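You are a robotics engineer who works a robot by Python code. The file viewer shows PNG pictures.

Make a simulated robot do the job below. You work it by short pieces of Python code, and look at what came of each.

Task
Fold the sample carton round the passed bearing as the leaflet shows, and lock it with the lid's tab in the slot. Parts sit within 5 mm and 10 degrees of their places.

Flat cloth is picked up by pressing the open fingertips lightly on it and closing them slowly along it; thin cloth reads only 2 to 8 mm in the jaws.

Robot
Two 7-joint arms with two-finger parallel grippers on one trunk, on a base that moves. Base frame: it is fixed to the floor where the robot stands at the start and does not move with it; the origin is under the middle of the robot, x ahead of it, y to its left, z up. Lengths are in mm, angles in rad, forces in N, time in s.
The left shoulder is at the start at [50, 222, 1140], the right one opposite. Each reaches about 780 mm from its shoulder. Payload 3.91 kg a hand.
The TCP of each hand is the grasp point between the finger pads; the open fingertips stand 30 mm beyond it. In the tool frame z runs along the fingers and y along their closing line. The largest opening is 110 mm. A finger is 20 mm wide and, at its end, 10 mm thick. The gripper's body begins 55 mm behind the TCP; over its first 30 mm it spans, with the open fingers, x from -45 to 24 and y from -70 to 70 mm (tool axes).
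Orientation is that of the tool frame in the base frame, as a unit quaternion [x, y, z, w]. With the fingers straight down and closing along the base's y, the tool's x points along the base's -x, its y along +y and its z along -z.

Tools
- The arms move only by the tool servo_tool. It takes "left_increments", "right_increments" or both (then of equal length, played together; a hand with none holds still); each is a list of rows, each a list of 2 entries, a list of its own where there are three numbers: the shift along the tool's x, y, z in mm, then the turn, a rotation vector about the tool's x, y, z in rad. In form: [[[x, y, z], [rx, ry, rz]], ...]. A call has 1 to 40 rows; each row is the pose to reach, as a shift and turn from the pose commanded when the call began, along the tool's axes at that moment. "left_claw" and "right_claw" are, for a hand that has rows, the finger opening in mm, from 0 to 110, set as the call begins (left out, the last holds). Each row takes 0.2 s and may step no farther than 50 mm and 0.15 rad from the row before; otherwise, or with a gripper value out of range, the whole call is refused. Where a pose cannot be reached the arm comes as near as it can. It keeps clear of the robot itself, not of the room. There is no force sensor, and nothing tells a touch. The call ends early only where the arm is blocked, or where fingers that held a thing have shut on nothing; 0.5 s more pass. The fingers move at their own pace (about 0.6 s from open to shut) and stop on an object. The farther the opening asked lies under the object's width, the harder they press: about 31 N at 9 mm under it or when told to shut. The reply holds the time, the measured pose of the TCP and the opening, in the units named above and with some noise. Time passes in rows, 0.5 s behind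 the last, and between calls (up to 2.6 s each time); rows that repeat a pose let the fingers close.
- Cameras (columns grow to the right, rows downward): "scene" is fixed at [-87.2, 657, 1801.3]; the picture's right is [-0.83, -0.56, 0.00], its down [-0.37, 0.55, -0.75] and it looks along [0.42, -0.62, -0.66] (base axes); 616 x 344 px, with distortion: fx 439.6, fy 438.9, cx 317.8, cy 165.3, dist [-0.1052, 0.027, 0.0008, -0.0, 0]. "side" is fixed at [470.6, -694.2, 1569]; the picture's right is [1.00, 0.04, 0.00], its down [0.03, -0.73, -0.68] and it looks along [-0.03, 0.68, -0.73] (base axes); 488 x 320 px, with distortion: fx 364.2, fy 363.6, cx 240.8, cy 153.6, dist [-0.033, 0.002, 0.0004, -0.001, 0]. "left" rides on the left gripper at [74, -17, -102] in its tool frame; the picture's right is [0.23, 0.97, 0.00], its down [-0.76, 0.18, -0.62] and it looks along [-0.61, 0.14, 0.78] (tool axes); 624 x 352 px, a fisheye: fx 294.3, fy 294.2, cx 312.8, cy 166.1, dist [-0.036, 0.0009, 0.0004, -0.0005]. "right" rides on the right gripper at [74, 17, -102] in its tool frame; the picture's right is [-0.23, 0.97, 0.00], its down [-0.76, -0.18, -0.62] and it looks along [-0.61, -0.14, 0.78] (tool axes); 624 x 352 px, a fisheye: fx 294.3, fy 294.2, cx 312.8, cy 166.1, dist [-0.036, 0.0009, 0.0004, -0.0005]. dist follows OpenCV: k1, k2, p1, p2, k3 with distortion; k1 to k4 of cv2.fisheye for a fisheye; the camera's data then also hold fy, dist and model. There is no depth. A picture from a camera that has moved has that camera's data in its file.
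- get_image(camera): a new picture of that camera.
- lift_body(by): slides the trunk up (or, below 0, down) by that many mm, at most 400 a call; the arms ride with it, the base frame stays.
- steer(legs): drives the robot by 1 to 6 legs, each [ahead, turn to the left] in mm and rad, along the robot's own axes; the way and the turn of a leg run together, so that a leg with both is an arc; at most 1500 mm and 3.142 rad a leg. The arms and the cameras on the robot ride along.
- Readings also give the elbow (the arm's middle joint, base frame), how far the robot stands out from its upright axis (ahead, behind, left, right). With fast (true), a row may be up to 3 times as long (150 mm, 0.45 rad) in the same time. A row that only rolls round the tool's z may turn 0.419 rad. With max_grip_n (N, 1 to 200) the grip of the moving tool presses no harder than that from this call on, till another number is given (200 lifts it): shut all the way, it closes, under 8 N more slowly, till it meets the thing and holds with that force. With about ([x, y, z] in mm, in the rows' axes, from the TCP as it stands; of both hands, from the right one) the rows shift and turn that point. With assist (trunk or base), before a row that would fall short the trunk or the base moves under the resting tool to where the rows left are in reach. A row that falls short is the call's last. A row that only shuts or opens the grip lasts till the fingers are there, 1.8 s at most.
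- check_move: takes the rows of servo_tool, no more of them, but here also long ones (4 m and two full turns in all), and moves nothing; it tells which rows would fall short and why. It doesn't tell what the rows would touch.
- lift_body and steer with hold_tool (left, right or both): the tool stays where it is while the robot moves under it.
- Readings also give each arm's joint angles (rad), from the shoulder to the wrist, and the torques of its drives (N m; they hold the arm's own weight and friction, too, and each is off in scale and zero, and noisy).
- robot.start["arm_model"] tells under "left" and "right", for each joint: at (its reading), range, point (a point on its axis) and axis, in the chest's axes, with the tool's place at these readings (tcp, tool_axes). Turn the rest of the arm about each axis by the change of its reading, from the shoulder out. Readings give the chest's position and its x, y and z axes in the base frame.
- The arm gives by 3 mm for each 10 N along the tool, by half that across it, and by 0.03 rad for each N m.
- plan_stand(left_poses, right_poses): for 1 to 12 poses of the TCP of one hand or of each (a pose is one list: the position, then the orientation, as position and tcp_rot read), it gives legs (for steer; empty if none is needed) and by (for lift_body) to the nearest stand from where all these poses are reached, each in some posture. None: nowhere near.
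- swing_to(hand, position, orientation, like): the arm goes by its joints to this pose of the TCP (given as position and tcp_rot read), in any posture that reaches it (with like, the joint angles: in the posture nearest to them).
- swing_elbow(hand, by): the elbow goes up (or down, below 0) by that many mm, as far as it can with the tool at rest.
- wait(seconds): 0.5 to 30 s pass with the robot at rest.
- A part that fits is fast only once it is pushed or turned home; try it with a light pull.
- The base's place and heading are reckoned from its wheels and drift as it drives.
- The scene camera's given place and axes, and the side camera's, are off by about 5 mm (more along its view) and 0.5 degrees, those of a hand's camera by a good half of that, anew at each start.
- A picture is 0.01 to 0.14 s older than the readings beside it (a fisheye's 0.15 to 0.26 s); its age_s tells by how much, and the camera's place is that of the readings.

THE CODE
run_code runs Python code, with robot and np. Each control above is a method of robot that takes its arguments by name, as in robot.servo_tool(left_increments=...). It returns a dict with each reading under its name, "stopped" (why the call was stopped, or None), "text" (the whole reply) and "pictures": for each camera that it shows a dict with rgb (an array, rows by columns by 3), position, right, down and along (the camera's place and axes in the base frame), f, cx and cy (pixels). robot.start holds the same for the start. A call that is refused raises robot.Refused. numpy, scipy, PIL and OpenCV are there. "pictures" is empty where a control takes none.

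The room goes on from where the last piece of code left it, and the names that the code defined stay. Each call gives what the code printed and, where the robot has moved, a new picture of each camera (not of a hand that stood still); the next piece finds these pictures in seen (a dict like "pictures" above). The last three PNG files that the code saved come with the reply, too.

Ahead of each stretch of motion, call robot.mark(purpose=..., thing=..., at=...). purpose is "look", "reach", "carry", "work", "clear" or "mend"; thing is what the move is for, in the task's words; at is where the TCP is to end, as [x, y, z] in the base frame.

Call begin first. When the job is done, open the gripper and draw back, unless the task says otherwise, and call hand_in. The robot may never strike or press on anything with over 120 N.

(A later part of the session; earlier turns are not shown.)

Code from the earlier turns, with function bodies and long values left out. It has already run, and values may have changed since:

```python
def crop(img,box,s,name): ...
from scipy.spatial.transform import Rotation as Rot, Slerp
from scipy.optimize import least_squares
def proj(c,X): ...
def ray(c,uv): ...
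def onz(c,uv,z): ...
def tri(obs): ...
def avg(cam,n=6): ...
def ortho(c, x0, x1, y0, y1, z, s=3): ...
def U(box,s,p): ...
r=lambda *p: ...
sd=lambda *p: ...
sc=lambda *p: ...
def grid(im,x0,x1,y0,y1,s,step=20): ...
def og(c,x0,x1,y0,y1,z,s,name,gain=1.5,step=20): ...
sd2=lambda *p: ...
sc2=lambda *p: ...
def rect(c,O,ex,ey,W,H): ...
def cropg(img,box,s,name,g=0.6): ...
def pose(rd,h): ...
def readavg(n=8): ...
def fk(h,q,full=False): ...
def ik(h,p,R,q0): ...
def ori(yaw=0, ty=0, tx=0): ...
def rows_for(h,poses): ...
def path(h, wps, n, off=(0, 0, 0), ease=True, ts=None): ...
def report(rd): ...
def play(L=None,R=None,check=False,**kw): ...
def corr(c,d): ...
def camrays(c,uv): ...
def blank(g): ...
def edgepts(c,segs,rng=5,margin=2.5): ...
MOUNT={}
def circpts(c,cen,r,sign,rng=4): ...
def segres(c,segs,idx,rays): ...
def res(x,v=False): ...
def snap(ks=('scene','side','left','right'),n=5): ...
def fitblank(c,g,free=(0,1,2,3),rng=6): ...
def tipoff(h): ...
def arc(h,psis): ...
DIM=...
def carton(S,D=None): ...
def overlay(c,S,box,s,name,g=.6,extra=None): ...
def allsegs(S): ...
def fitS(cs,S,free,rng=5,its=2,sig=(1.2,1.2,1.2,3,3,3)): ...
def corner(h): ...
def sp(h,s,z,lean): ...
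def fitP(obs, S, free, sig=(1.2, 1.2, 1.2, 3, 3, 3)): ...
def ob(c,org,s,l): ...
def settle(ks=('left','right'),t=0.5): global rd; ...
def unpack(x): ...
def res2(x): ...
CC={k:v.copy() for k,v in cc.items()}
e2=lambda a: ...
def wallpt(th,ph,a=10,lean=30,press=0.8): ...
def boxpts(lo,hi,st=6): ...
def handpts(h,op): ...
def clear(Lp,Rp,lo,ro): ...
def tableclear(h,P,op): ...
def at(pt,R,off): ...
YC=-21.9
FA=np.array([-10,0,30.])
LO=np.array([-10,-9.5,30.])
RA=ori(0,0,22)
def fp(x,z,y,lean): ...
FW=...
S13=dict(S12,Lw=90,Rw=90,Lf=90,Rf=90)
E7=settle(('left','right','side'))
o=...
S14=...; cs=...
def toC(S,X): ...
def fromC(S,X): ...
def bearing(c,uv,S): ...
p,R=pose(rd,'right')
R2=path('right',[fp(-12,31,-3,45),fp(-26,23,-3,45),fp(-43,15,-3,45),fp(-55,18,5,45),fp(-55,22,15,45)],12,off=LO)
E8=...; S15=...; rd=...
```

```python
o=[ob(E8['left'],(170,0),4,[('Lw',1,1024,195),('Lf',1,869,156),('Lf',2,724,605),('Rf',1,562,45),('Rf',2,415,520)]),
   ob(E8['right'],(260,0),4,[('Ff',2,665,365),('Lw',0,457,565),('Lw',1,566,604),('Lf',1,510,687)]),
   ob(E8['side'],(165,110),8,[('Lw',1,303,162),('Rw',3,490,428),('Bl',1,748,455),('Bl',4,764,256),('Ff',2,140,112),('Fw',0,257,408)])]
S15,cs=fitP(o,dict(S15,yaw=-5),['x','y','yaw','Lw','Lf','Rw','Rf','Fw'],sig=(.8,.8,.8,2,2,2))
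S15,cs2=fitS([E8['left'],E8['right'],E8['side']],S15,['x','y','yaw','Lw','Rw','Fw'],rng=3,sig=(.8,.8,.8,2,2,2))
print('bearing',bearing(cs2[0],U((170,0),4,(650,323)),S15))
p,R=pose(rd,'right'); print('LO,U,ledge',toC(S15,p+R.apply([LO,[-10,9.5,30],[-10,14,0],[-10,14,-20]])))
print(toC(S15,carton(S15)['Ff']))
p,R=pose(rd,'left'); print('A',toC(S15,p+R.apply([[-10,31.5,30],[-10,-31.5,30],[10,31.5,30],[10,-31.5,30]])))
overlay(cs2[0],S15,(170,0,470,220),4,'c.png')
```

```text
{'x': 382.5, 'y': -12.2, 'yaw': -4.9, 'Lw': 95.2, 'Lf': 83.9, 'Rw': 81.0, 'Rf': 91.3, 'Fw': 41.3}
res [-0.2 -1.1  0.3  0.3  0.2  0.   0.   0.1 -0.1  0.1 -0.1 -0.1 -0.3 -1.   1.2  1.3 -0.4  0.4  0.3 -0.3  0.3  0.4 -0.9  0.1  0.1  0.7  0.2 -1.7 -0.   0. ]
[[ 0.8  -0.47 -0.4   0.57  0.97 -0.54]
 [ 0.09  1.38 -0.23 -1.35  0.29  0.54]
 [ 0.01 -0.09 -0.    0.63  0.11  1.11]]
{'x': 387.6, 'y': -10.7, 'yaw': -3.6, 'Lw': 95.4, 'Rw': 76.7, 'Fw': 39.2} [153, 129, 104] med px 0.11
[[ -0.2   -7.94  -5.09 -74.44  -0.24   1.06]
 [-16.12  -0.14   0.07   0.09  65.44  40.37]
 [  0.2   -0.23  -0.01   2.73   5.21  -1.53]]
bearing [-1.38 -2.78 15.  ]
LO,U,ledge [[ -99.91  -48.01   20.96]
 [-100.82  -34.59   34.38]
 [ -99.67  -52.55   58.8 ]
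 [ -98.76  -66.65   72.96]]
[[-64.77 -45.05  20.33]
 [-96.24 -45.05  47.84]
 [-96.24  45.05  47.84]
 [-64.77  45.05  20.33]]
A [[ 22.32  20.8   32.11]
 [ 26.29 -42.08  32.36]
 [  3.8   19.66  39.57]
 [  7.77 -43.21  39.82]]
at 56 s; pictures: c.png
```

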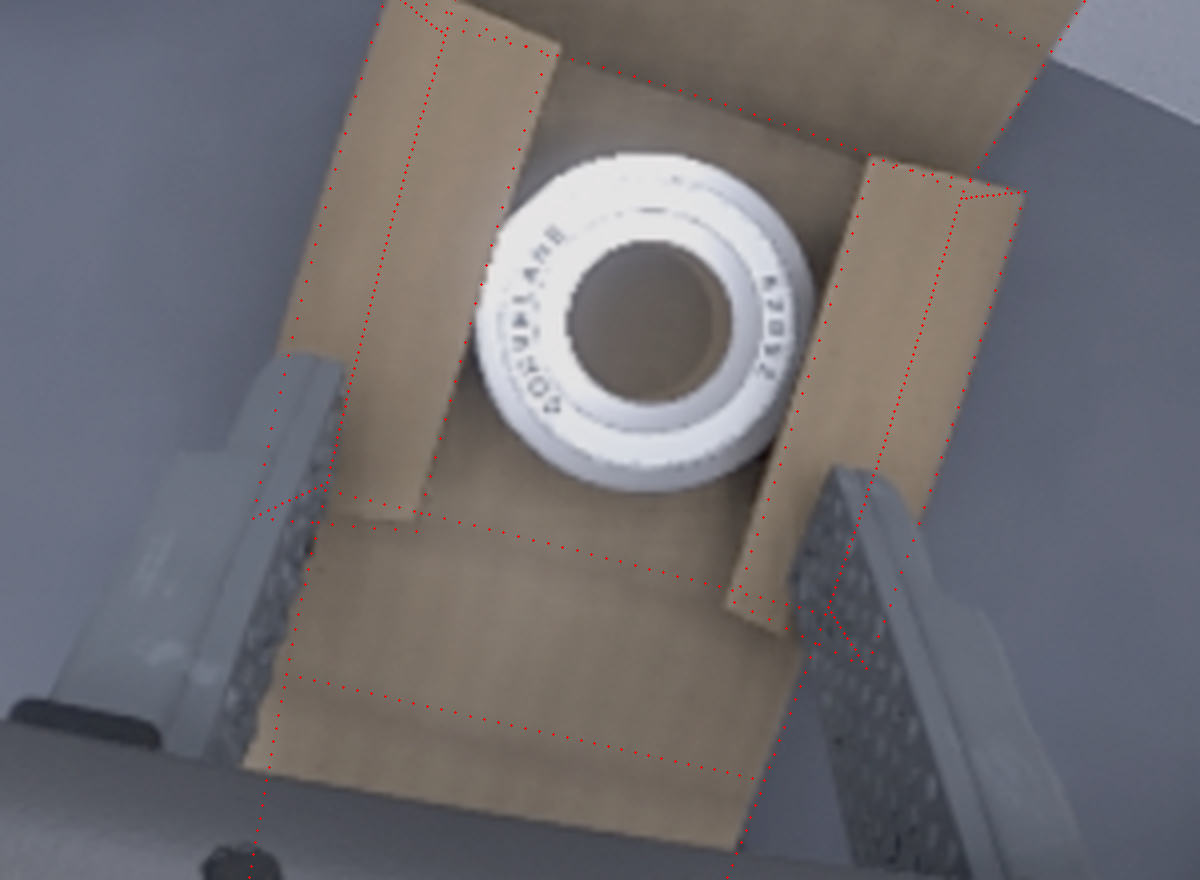

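```python
def fitS(cs,S,free,rng=5,its=2,sig=(.9,.9,.9,2.5,2.5,2.5),pts=None):
    S=dict(S); dv=np.zeros((len(cs),6))
    for k in free:
        if k not in S: S[k]=DIM[k]
    rob=lambda r,c:np.sign(r)*c*np.sqrt(np.log1p((r/c)**2))
    for it in range(its):
        E=[]
        for c,d in zip(cs,dv):
            e=edgepts(corr(c,d),allsegs(S),rng if it==0 else 2.5); E.append((np.array([i for i,u in e],int),camrays(c,[u for i,u in e]).reshape(-1,3)))
        x00=np.array([S[k] for k in free],float)
        def f(x):
            S2=dict(S,**dict(zip(free,x))); sg=allsegs(S2); dd=x[len(free):].reshape(-1,6); cc_=[corr(c,d) for c,d in zip(cs,dd)]
            r=[rob(segres(c,sg,*e)/.8,1. if it==0 else .6) for c,e in zip(cc_,E)]
            if pts:
                P=carton(S2); r+=[rob((proj(c,[P[a][i] for a,i,u in o])-np.array([u for a,i,u in o])).ravel()/.5,3) for c,(_,o) in zip(cc_,pts)]
            return np.concatenate(r+[(dd/sig).ravel(),(x[:len(free)]-x00)/30])
        s=least_squares(f,np.r_[x00,dv.ravel()]); S.update(zip(free,s.x)); dv=s.x[len(free):].reshape(-1,6)
    print({k:round(float(S[k]),1) for k in free},[len(e[0]) for e in E],'med px',round(np.median(abs(s.fun))*.8,2)); print(dv)
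    return S,[corr(c,d) for c,d in zip(cs,dv)]
fr=['x','y','z','yaw','pitch','roll','Lw','Lf','Rw','Rf','Fw','Bw']
S15,cs=fitP(o,dict(S15,yaw=-5),fr,sig=(.8,.8,.8,2,2,2))
S15,cs2=fitS([E8['left'],E8['right'],E8['side']],S15,fr,rng=3,pts=o)
print(carton(S15)['base'])
print('bearing',bearing(cs2[0],U((170,0),4,(650,323)),S15))
p,R=pose(rd,'right'); print('LO,U,ledge',toC(S15,p+R.apply([LO,[-10,9.5,30],[-10,14,0],[-10,14,-20]])))
print(toC(S15,carton(S15)['Ff']))
p,R=pose(rd,'left'); print('A',toC(S15,p+R.apply([[-10,31.5,30],[-10,-31.5,30],[10,31.5,30],[10,-31.5,30]])))
overlay(cs2[0],S15,(170,0,470,220),4,'c.png'); overlay(cs2[1],S15,(260,0,560,220),4,'a.png')
```

```text
{'x': 383.2, 'y': -11.8, 'z': 850.9, 'yaw': -5.1, 'pitch': -1.6, 'roll': -0.5, 'Lw': 96.3, 'Lf': 82.8, 'Rw': 79.6, 'Rf': 93.7, 'Fw': 42.6, 'Bw': -0.5}
res [-0.7 -0.8  0.2  0.5  0.5  0.3  0.3 -0.  -0.2 -0.2 -0.3  0.  -0.2 -0.5  0.8  1.  -0.4  0.1  0.2  0.2  0.2  0.2 -0.9 -0.4  0.2  0.4  0.4 -1.3 -0.   0.2]
[[ 0.82 -0.66 -0.11  0.46  0.66 -0.25]
 [-0.43  1.12  0.13 -1.3  -0.48  0.37]
 [ 0.08 -0.18  0.04  1.15  0.6   0.63]]
{'x': 383.7, 'y': -10.6, 'z': 851.0, 'yaw': -4.5, 'pitch': 0.3, 'roll': -3.4, 'Lw': 98.8, 'Lf': 83.7, 'Rw': 73.9, 'Rf': 101.7, 'Fw': 41.3, 'Bw': -0.3} [159, 139, 102] med px 0.2
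[[ 0.63  0.45  0.13 -0.65  0.4  -1.29]
 [-0.98  0.33 -0.82 -1.11 -0.16  2.02]
 [ 0.16 -0.36  0.38  1.46  1.34  1.04]]
[[340.49 -52.32 853.85]
 [419.84 -58.6  853.46]
 [426.91  31.06 848.09]
 [347.56  37.34 848.49]]
bearing [-1.2  -3.96 15.  ]
LO,U,ledge [[-95.31 -50.56  17.34]
 [-96.51 -37.98  31.53]
 [-95.18 -57.34  54.84]
 [-94.11 -72.24  68.14]]
[[-64.   -45.05  21.24]
 [-94.43 -45.05  49.9 ]
 [-94.43  45.05  49.9 ]
 [-64.    45.05  21.24]]
A [[ 25.7   19.46  33.28]
 [ 30.71 -43.24  29.81]
 [  7.16  17.58  40.55]
 [ 12.18 -45.13  37.08]]
at 56 s; pictures: c.png, a.png
```

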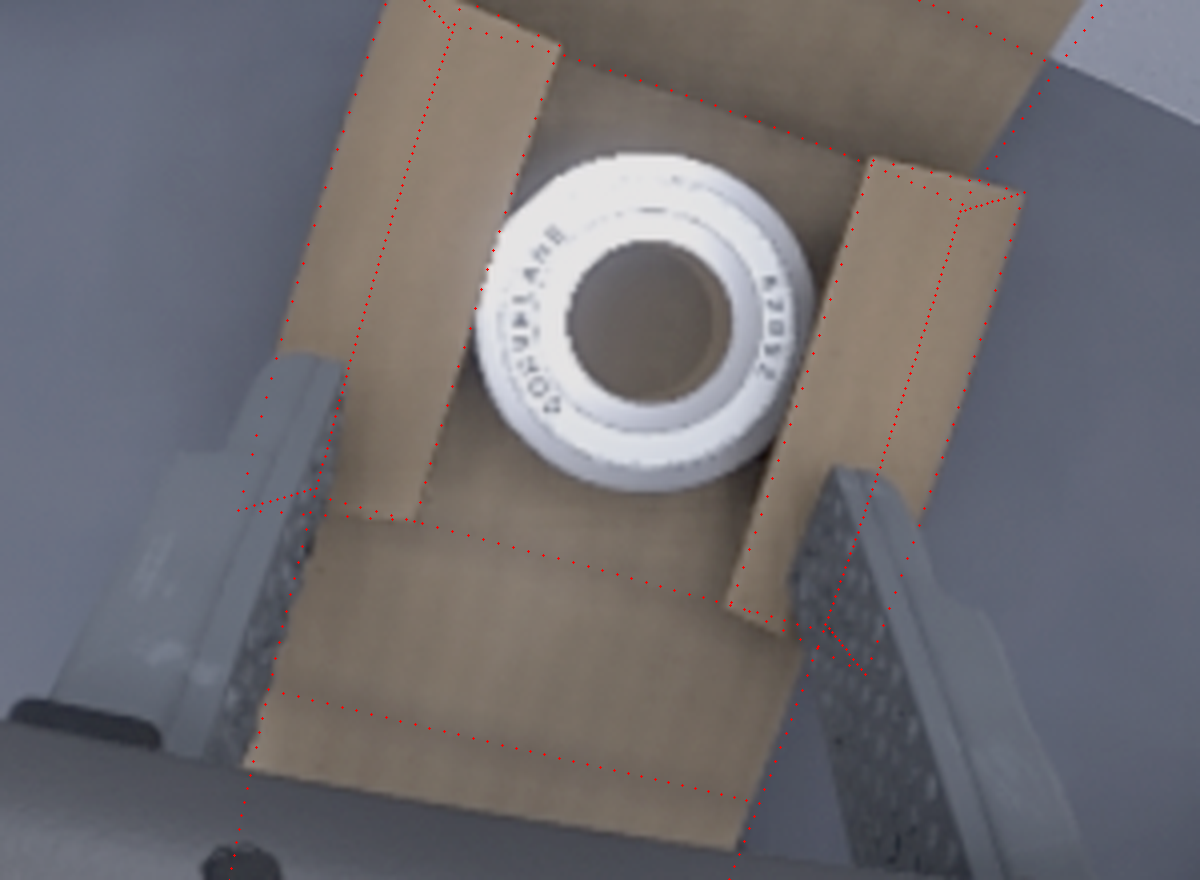

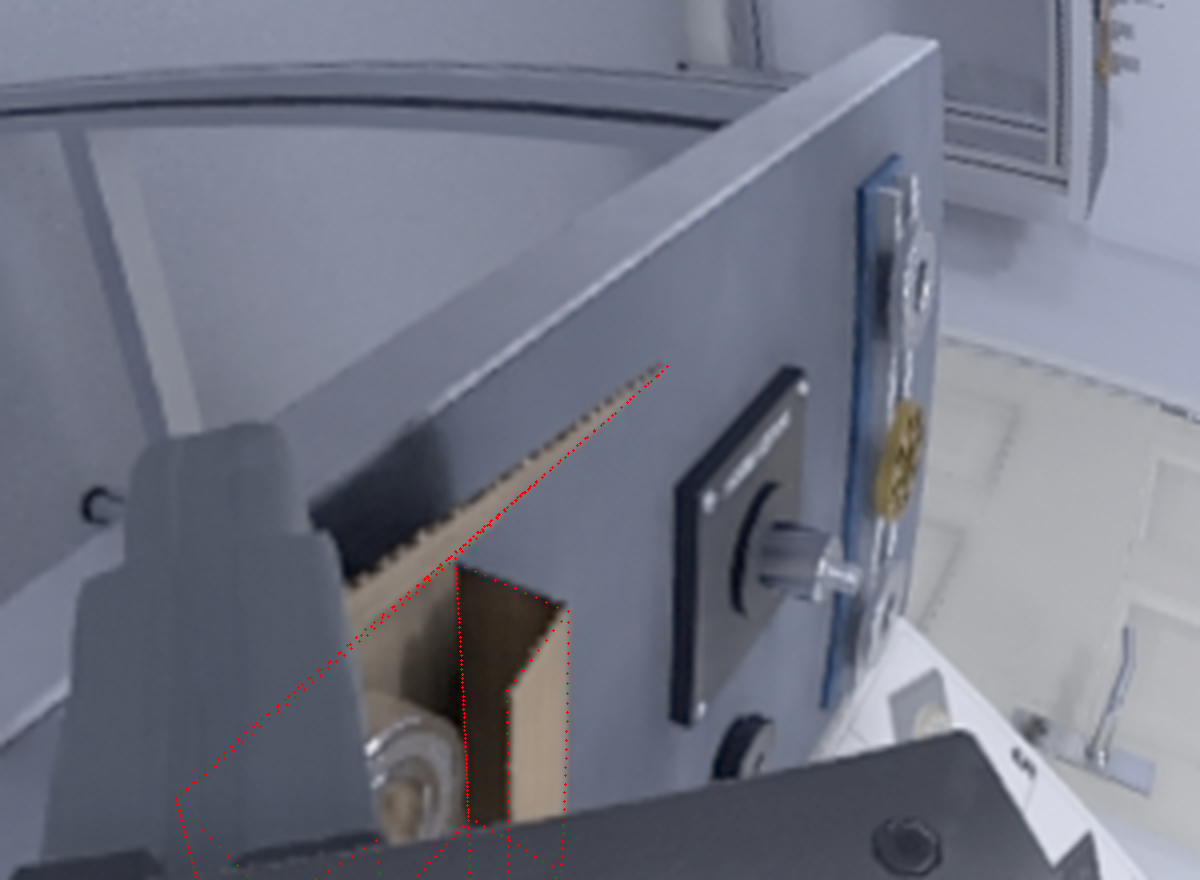

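```python
S15=dict(S15,x=382.7,y=-12.0,z=850.8,yaw=-5.0,roll=0,pitch=0,Bw=0)
def oriC(S,ty=0,tx=0,yaw=0): return Rot.from_euler('z',S['yaw'],degrees=True)*ori(yaw,ty,tx)
def fq(S,x,z,y=15,lean=45): return (fromC(S,[-39.8+x,-45+y,z]),oriC(S,-lean))
W=[fq(S15,-60,19.5,4),fq(S15,-57,19.5),fq(S15,-42.4,30),fq(S15,-28.6,36.8),fq(S15,-15,40.6),fq(S15,-6.2,41.9),fq(S15,3.3,40.3),fq(S15,8,37.5)]
R2=path('right',W,16,off=LO,ts=[1.5,3,5,7,9,10.5,12,13])
L2=path('left',[([410.7,YC+4.0,882],RA)],4,off=FA)
print([clear(L2[-1],r_,63,0)[0] for r_ in R2])
robot.mark(purpose='work',thing='front wall and slot flap of the carton',at=R2[-1][0].round().tolist())
t=robot.check_move(right_increments=rows_for('right',R2))['text']; print(t)
if 'every row' in t and min(clear(L2[-1],r_,63,0)[0] for r_ in R2)>9:
    rd=play(L2,R2); E9=settle(('left','right','side'))
    S16=dict(S15,Lw=90,Rw=88,Lf=90,Rf=90,Fw=85,Ff=68)
    overlay(E9['right'],S16,(260,0,560,220),4,'a.png'); overlay(E9['side'],S16,(165,110,285,190),8,'b.png'); overlay(E9['left'],S16,(170,0,470,220),4,'c.png')
```

```text
[np.float64(60.5), np.float64(63.2), np.float64(64.5), np.float64(60.8), np.float64(56.5), np.float64(47.7), np.float64(38.6), np.float64(30.8), np.float64(23.7), np.float64(17.9), np.float64(14.6), np.float64(14.0), np.float64(14.4), np.float64(15.2), np.float64(16.2), np.float64(17.4)]
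every row is in reach
left tcp [412.1 -18.2 914. ] err [-0.57 -0.3   0.44] rot err(mrad) [-4. -2.  1.] open 63.1 q [ 1.52  0.1  -1.68  1.25 -1.24  1.61 -2.01] tq [15.9   0.39  5.79  0.94  0.28  0.32  0.04]
right tcp [336.2 -51.1 918.6] err [-0.98  1.58  2.37] rot err(mrad) [-0.  3.  2.] open 0.0 q [ 1.21  0.96 -1.53  2.23 -1.67  0.74 -1.88] tq [ 8.83  1.12  4.92  0.1  -0.41 -0.7  -0.04]
t 59.5 stopped None chest [0.2, -0.6, 1144.6] [1.8, 4.0, -0.001]
left tcp [412.2 -18.2 913.9] err [-0.47 -0.3   0.34] rot err(mrad) [-4. -2.  1.] open 63.1 q [ 1.52  0.1  -1.68  1.25 -1.24  1.61 -2.01] tq [15.73 -0.03  5.75  0.8   0.24  0.36  0.03]
right tcp [336.4 -51.  918.5] err [-0.78  1.68  2.27] rot err(mrad) [-0.  3.  2.] open 0.0 q [ 1.21  0.96 -1.53  2.23 -1.67  0.74 -1.88] tq [ 9.13  1.39  5.12  0.2  -0.39 -0.68  0.  ]
t 60.2 stopped None chest [0.2, -0.6, 1144.6] [1.8, 4.0, -0.001]
at 60 s; pictures: scene, right, left, side, a.png, b.png, c.png
```

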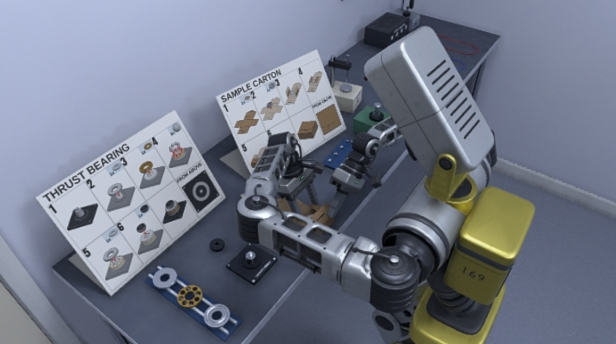

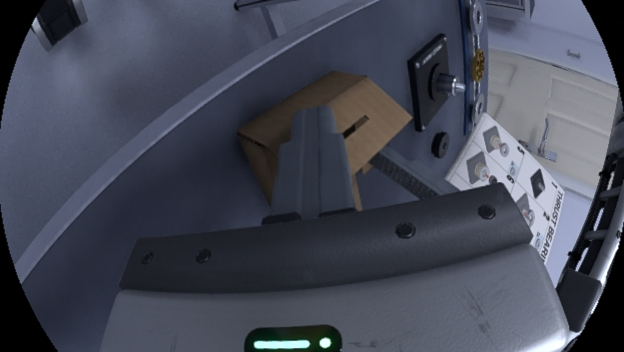

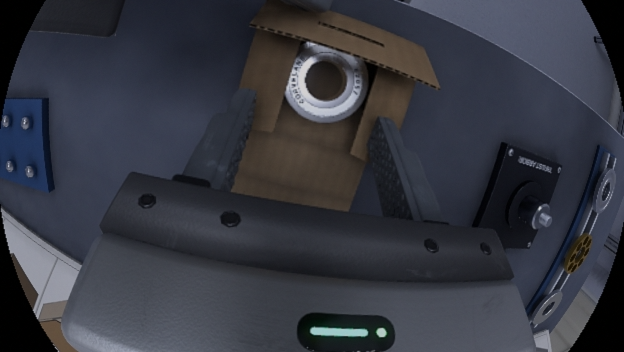

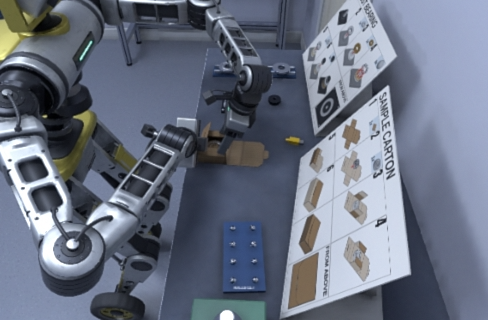

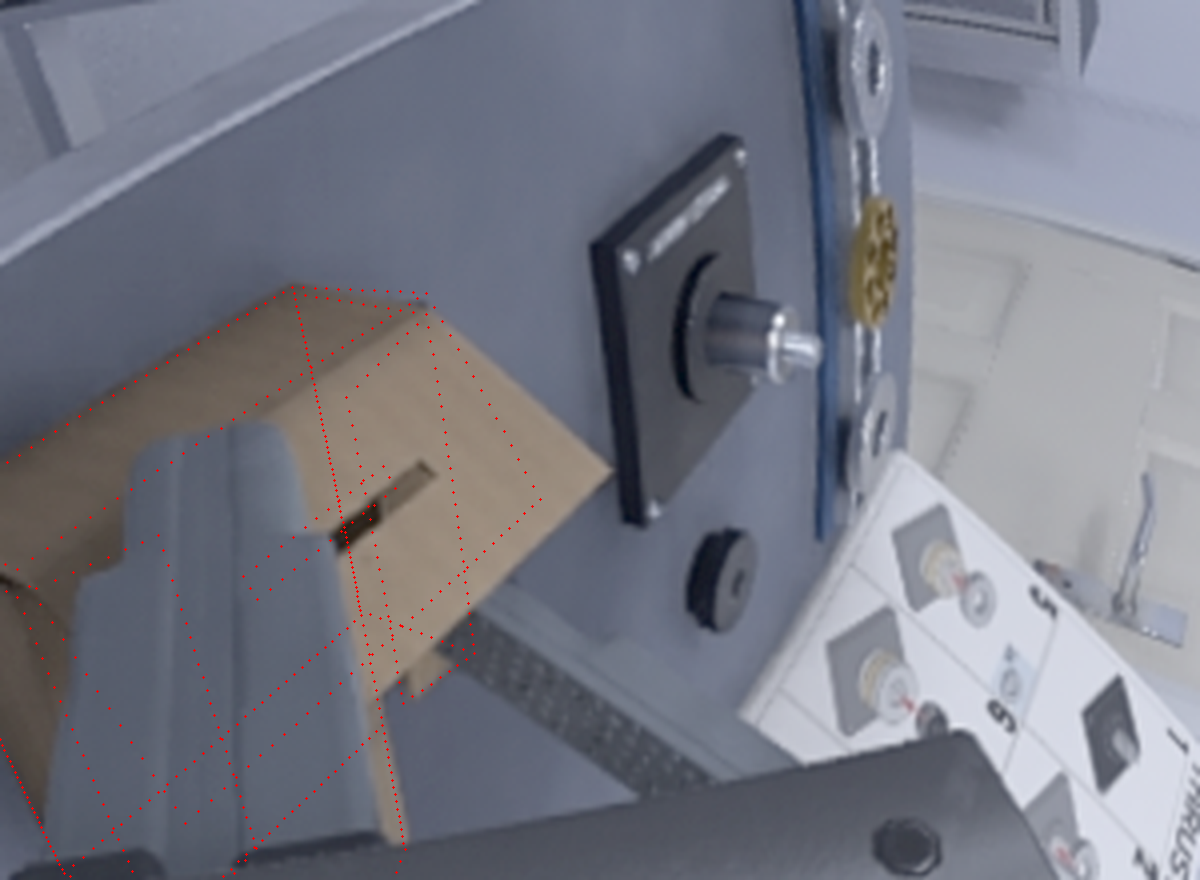

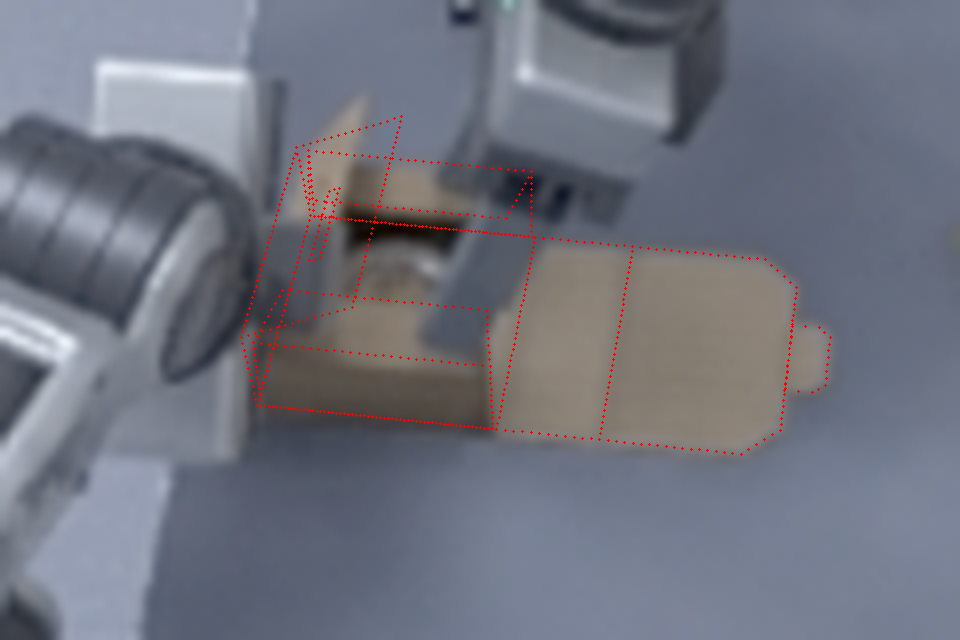

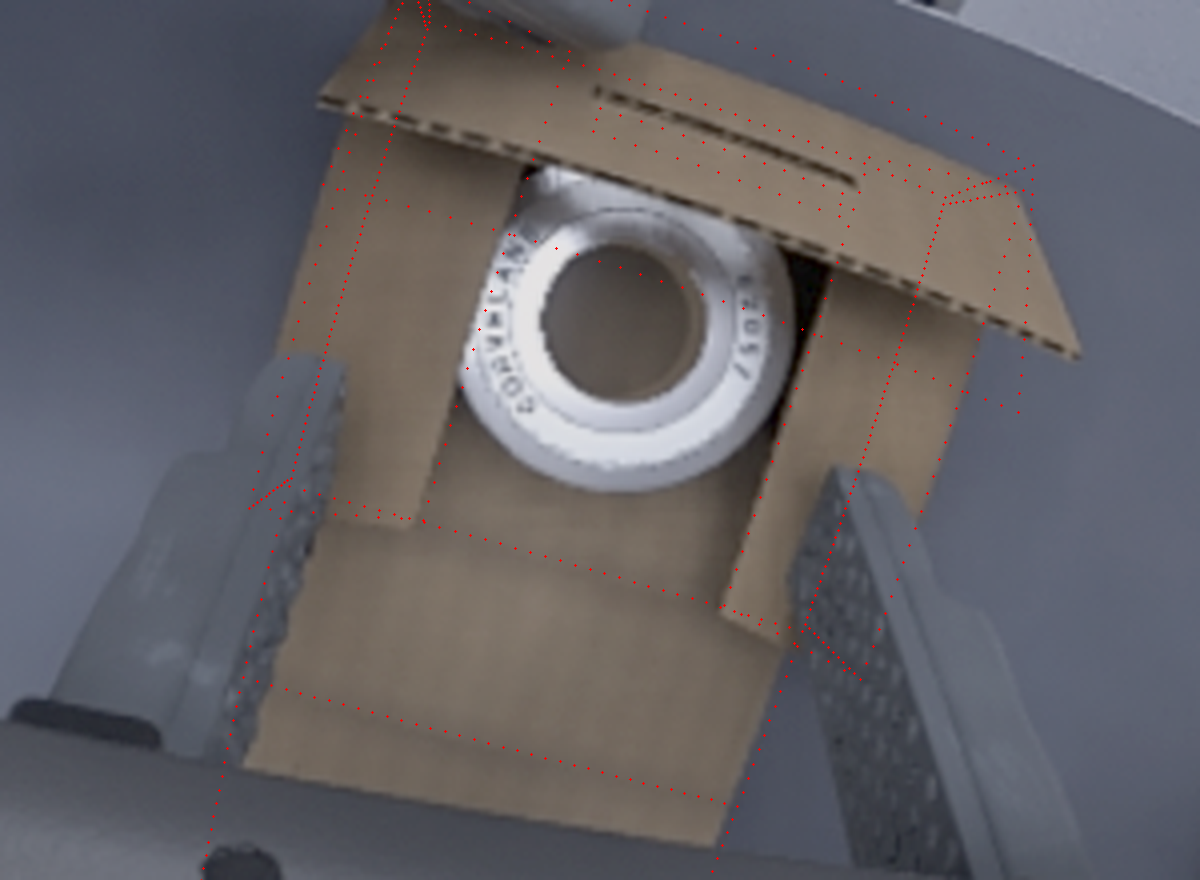

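```python
o=[ob(E9['left'],(170,0),4,[('Ff',2,1082,356),('Ff',1,318,103),('Fw',2,1017,192),('Lf',2,721,608),('Rf',2,415,527)]),
   ob(E9['right'],(260,0),4,[('Ff',2,612,470),('Fw',3,290,284),('Fw',2,424,303),('Lf',2,410,697),('Ff1',2,437,476),('Ff1',3,421,460)]),
   ob(E9['side'],(165,110),8,[('Rw',3,490,428),('Bl',1,745,455),('Bl',4,766,258),('Ff',2,368,93)])]
o[1][1].append(('Fw',0,np.array([237.5,130.])))
S16,cs=fitP(o,dict(S16,Ff=42),['x','y','yaw','Lw','Rw','Fw','Ff','fw','ff','sl'],sig=(.8,.8,.8,2,2,2))
print('bearing',bearing(cs[0],U((170,0),4,(625,322)),S16))
def tool_from_cam(c,h,X):
    m=corr(MOUNT[h],CC[h]); Rm=np.array([m['right'],m['down'],m['along']]); Rc=np.array([c['right'],c['down'],c['along']])
    return (np.atleast_2d(X)-m['position'])@Rm.T@Rc+c['position']
p,R=pose(rd,'right'); print('LO,U',toC(S16,p+R.apply([LO,[-10,9.5,30]])),toC(S16,tool_from_cam(cs[1],'right',[LO,[-10,9.5,30]])))
print(toC(S16,carton(S16)['Ff']))
overlay(cs[1],S16,(220,50,440,220),6,'a.png')
```

```text
{'x': 382.9, 'y': -11.8, 'yaw': -4.7, 'Lw': 89.4, 'Rw': 87.6, 'Fw': 91.6, 'Ff': 33.9, 'fw': 30.6, 'ff': 42.8, 'sl': 22.9}
res [ 0.4  0.5  0.4 -0.2 -0.7 -0.7 -0.2  0.5  0.  -0.2 -0.3 -0.2  1.3 -0.7  0.4  0.3 -0.1 -0.4  0.2  0.3 -0.5  0.  -0.6  0.8  0.3  0.4 -0.5 -0.  -0.2  0.3  0.5
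 -1. ]
[[ 1.2  -0.29 -0.26  0.35  0.22  0.55]
 [-0.5   1.17 -0.09 -0.32 -0.24  0.01]
 [ 0.08 -0.13  0.01  0.79  0.42  0.43]]
bearing [-1.34 -1.26 15.  ]
LO,U [[-33.15 -28.41  39.73]
 [-33.06 -14.96  53.16]] [[-33.26 -28.07  39.61]
 [-33.12 -14.64  53.06]]
[[-38.96 -45.05  30.63]
 [-14.12 -45.05  65.55]
 [-14.12  45.05  65.55]
 [-38.96  45.05  30.63]]
at 60 s; pictures: a.png
```

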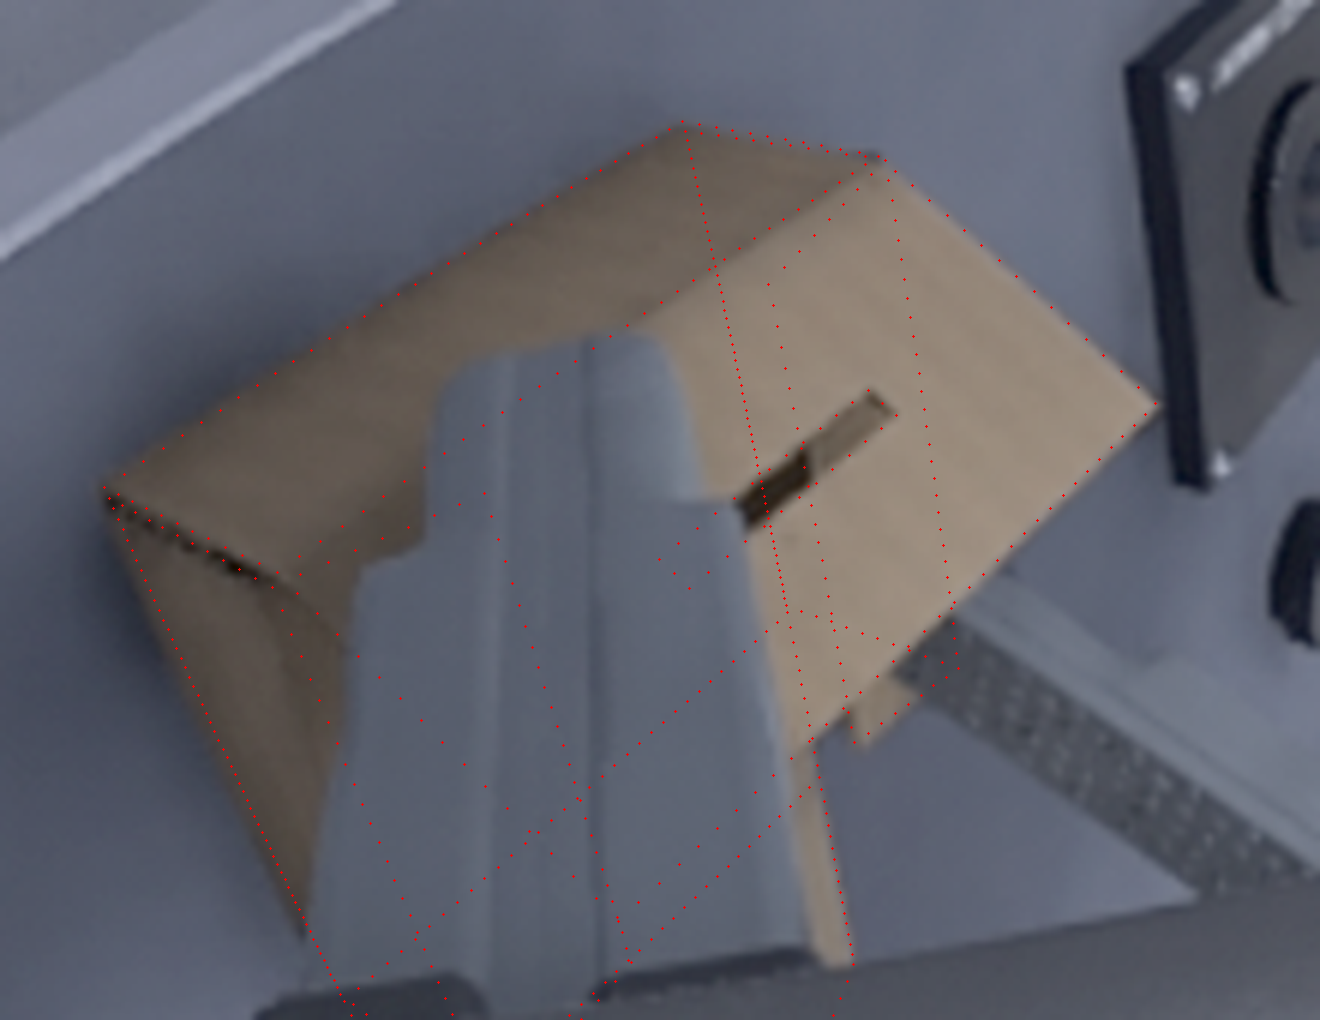

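```python
S16={k:v for k,v in S16.items() if k not in DIM}
R2=path('right',[fq(S16,8.3,35),fq(S16,9.3,32),fq(S16,9.8,29.8)],6,off=LO)
rd=play(None,R2); F1=settle(('left','right','side'))
S17=dict(S16,Fw=90,Ff=90)
overlay(F1['right'],S17,(220,50,440,220),6,'a.png'); overlay(F1['left'],S17,(170,0,470,220),4,'c.png')
```

```text
left tcp [412.3 -19.2 914.7] err [-0.37 -1.3   1.14] rot err(mrad) [-6. -2.  3.] open 63.1 q [ 1.52  0.1  -1.68  1.25 -1.24  1.61 -2.01] tq [16.09  0.02  6.25  0.8   0.26  0.33  0.02]
right tcp [340.1 -52.9 912.3] err [0.71 0.   3.77] rot err(mrad) [ 4. -1. -6.] open 0.0 q [ 1.19  0.96 -1.53  2.21 -1.68  0.72 -1.9 ] tq [ 7.39  0.74  3.67  0.79  0.05 -0.33 -0.01]
t 61.5 stopped None chest [0.5, -0.6, 1144.6] [1.8, 4.0, -0.001]
left tcp [412.3 -19.3 914.8] err [-0.37 -1.4   1.24] rot err(mrad) [-4. -2.  1.] open 63.1 q [ 1.52  0.1  -1.68  1.25 -1.24  1.61 -2.01] tq [16.39  0.16  6.15  0.75  0.26  0.34  0.04]
right tcp [340.1 -52.9 912.3] err [0.71 0.   3.77] rot err(mrad) [ 4. -1. -6.] open 0.0 q [ 1.19  0.96 -1.53  2.21 -1.68  0.72 -1.9 ] tq [ 7.72  1.2   4.05  1.38  0.07 -0.2   0.02]
t 62.1 stopped None chest [0.5, -0.6, 1144.6] [1.8, 4.0, -0.001]
at 62 s; pictures: scene, right, side, a.png, c.png
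```

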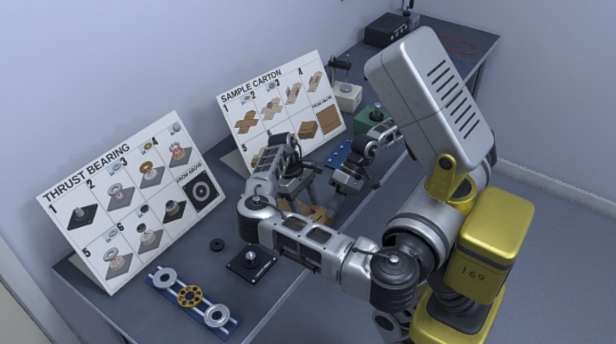

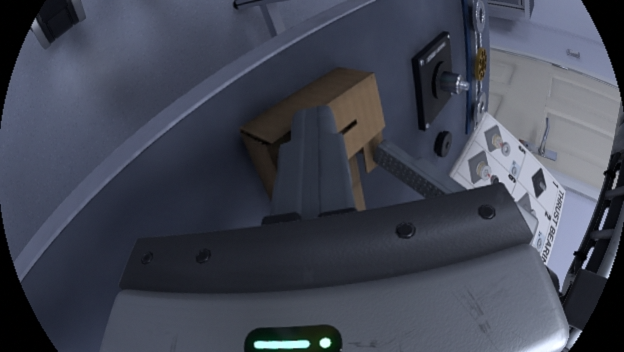

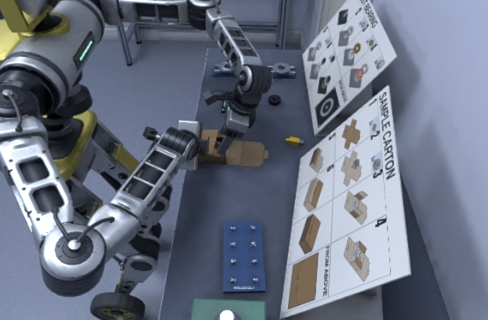

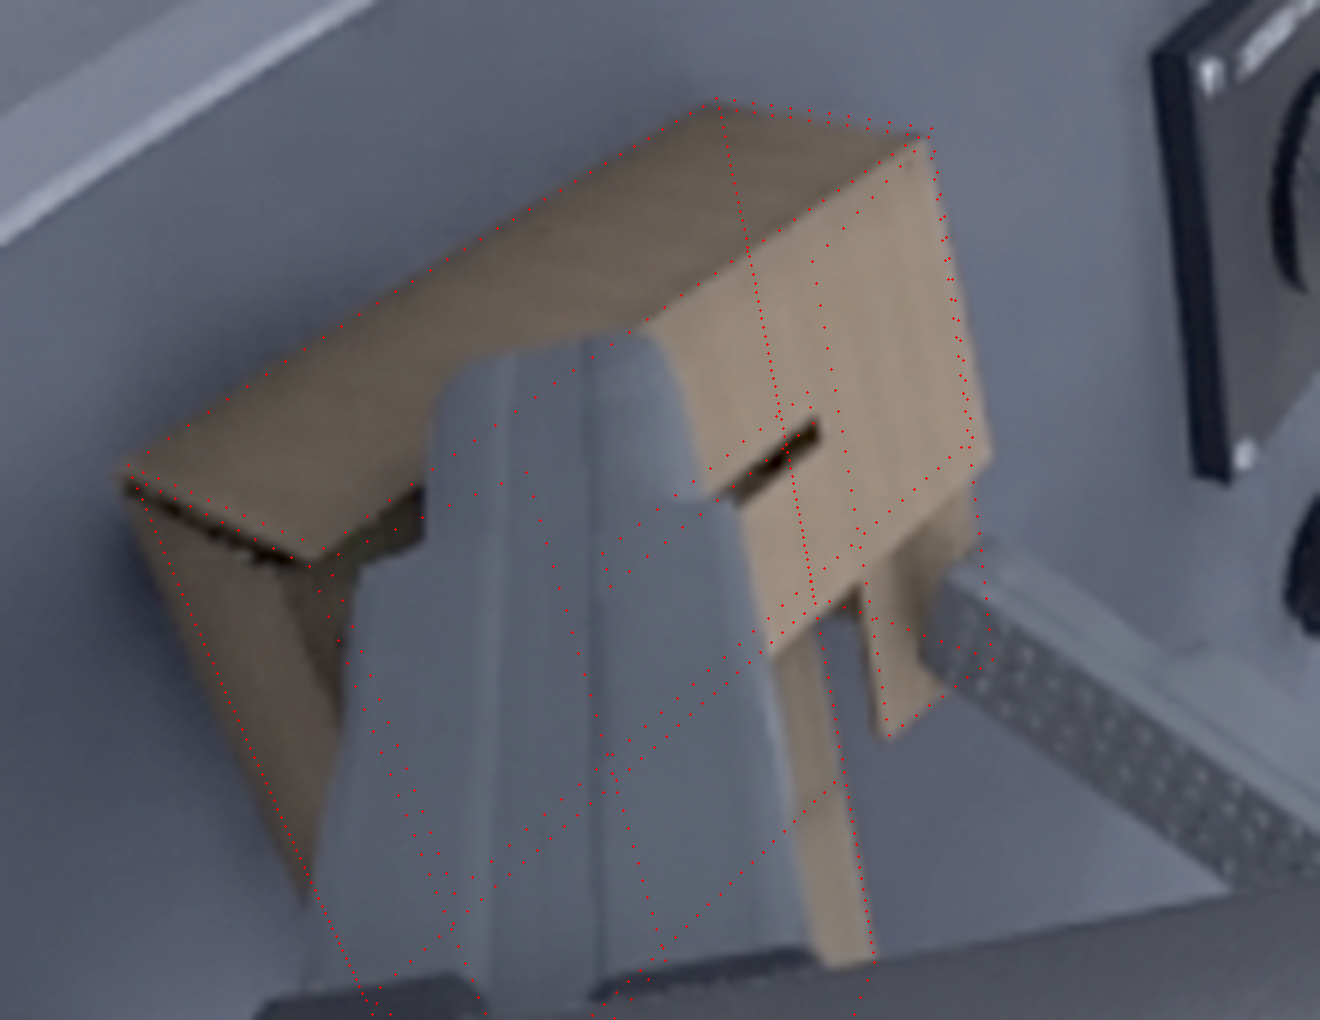

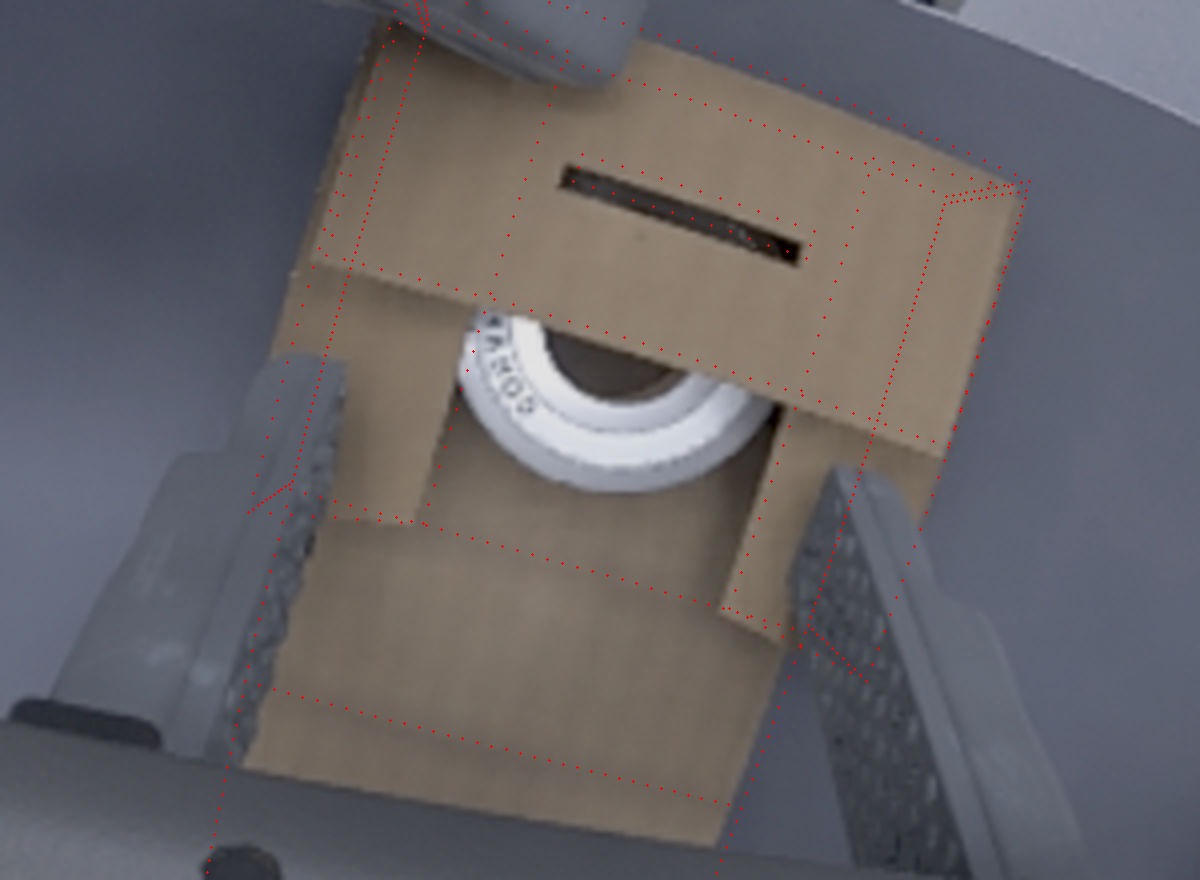

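```python
o=[ob(F1['left'],(170,0),4,[('Ff',2,944,459),('Ff',1,308,260),('Fw',2,1021,192),('Lf',2,718,610),('Rf',2,413,526),('Ff1',0,568,163),('Ff1',1,558,187),('Ff1',2,797,267),('Ff1',3,804,243)]),
   ob(F1['right'],(220,50),6,[('Ff',2,992,457),('Fw',3,708,103),('Fw',2,926,135),('Lf',2,886,740),('Ff1',2,822,438),('Ff1',3,817,415),('Fw',0,117,470),('Fw',1,314,562)])]
S17,cs=fitP(o,S17,['x','y','yaw','Lw','Rw','Fw','Ff','fw','ff','sl'],sig=(.8,.8,.8,2,2,2))
print(toC(S17,carton(S17)['Ff1']))
robot.mark(purpose='reach',thing="lid's tab",at=fromC(S16,[158,0,29]).round().tolist())
rd=play(path('left',[([414,YC+4,900],ori(0,0,20))],3,off=FA,ease=False))
NE=np.array([10,0,30.])
RV=oriC(S16)
L2=path('left',[(fromC(S16,[90,0,48]),oriC(S16,0,8)),(fromC(S16,[147,0,20]),RV),(fromC(S16,[149,0,-0.3]),RV)],9,off=NE)
t=robot.check_move(left_increments=rows_for('left',L2))['text']; print(t)
if 'every row' in t:
    rd=play(L2,left_claw=0); F2=settle(('left','right','side'))
    overlay(F2['right'],S17,(220,50,440,220),6,'a.png'); overlay(F2['left'],S17,(200,0,440,160),5,'c.png')
```

```text
{'x': 383.0, 'y': -13.4, 'yaw': -5.0, 'Lw': 88.8, 'Rw': 88.5, 'Fw': 91.5, 'Ff': 83.5, 'fw': 32.4, 'ff': 41.9, 'sl': 21.9}
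res [ 0.2  0.1 -0.1  0.  -0.5 -0.8  0.1  0.4  0.  -0.2  0.1 -0.3  0.4  0.6 -0.3  0.3 -0.  -0.5 -0.  -0.2  0.3 -0.1  0.2  0.8 -0.3  0.1  0.2  0.7 -0.3 -0.8 -0.1
 -0.1  0.1 -0.1]
[[ 0.17 -0.35 -0.12  0.28  0.32 -0.69]
 [ 0.09  0.35  0.19 -0.6  -0.1   0.89]]
[[-19.09 -16.5   34.14]
 [-15.11 -16.5   34.48]
 [-15.11  16.5   34.48]
 [-19.09  16.5   34.14]]
left tcp [415.6 -17.  933.3] err [0.74 0.9  1.69] rot err(mrad) [-6. -1.  1.] open 63.1 q [ 1.56  0.12 -1.66  1.28 -1.24  1.61 -1.99] tq [15.7   0.09  6.16  0.37  0.22  0.38 -0.01]
right tcp [340.1 -52.8 912.3] err [0.71 0.1  3.77] rot err(mrad) [ 4. -1. -6.] open 0.0 q [ 1.19  0.96 -1.53  2.21 -1.68  0.72 -1.9 ] tq [ 7.67  0.89  4.04  1.32  0.05 -0.21 -0.01]
t 63.2 stopped None chest [0.5, -0.6, 1144.6] [1.8, 4.0, -0.001]
every row is in reach
left tcp [541.2 -24.9 882.5] err [-0.15 -0.16  2.  ] rot err(mrad) [ 2.  4. -1.] open 0.3 q [ 1.5  -0.08 -1.74  0.79 -1.5   1.41 -2.36] tq [18.03  0.26  4.5   0.56 -0.09  0.12  0.1 ]
right tcp [340.2 -52.8 912.2] err [0.81 0.1  3.67] rot err(mrad) [ 4. -1. -6.] open 0.0 q [ 1.19  0.96 -1.53  2.21 -1.68  0.72 -1.9 ] tq [ 7.85  1.54  3.8   1.2   0.09 -0.17  0.02]
t 65.4 stopped None chest [0.5, -0.5, 1144.6] [1.8, 4.0, -0.001]
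left tcp [541.  -25.  882.5] err [-0.35 -0.26  2.  ] rot err(mrad) [ 0.  4. -1.] open 0.3 q [ 1.5  -0.08 -1.74  0.79 -1.5   1.4  -2.36] tq [18.02  0.3   4.62  0.33 -0.06  0.22  0.04]
right tcp [340.2 -52.8 912.2] err [0.81 0.1  3.67] rot err(mrad) [ 4. -1. -6.] open 0.0 q [ 1.19  0.96 -1.53  2.21 -1.68  0.72 -1.9 ] tq [ 7.87  1.26  3.84  1.48  0.09 -0.25  0.04]
t 65.9 stopped None chest [0.5, -0.5, 1144.6] [1.8, 4.0, -0.001]
at 66 s; pictures: scene, left, side, a.png, c.png
```

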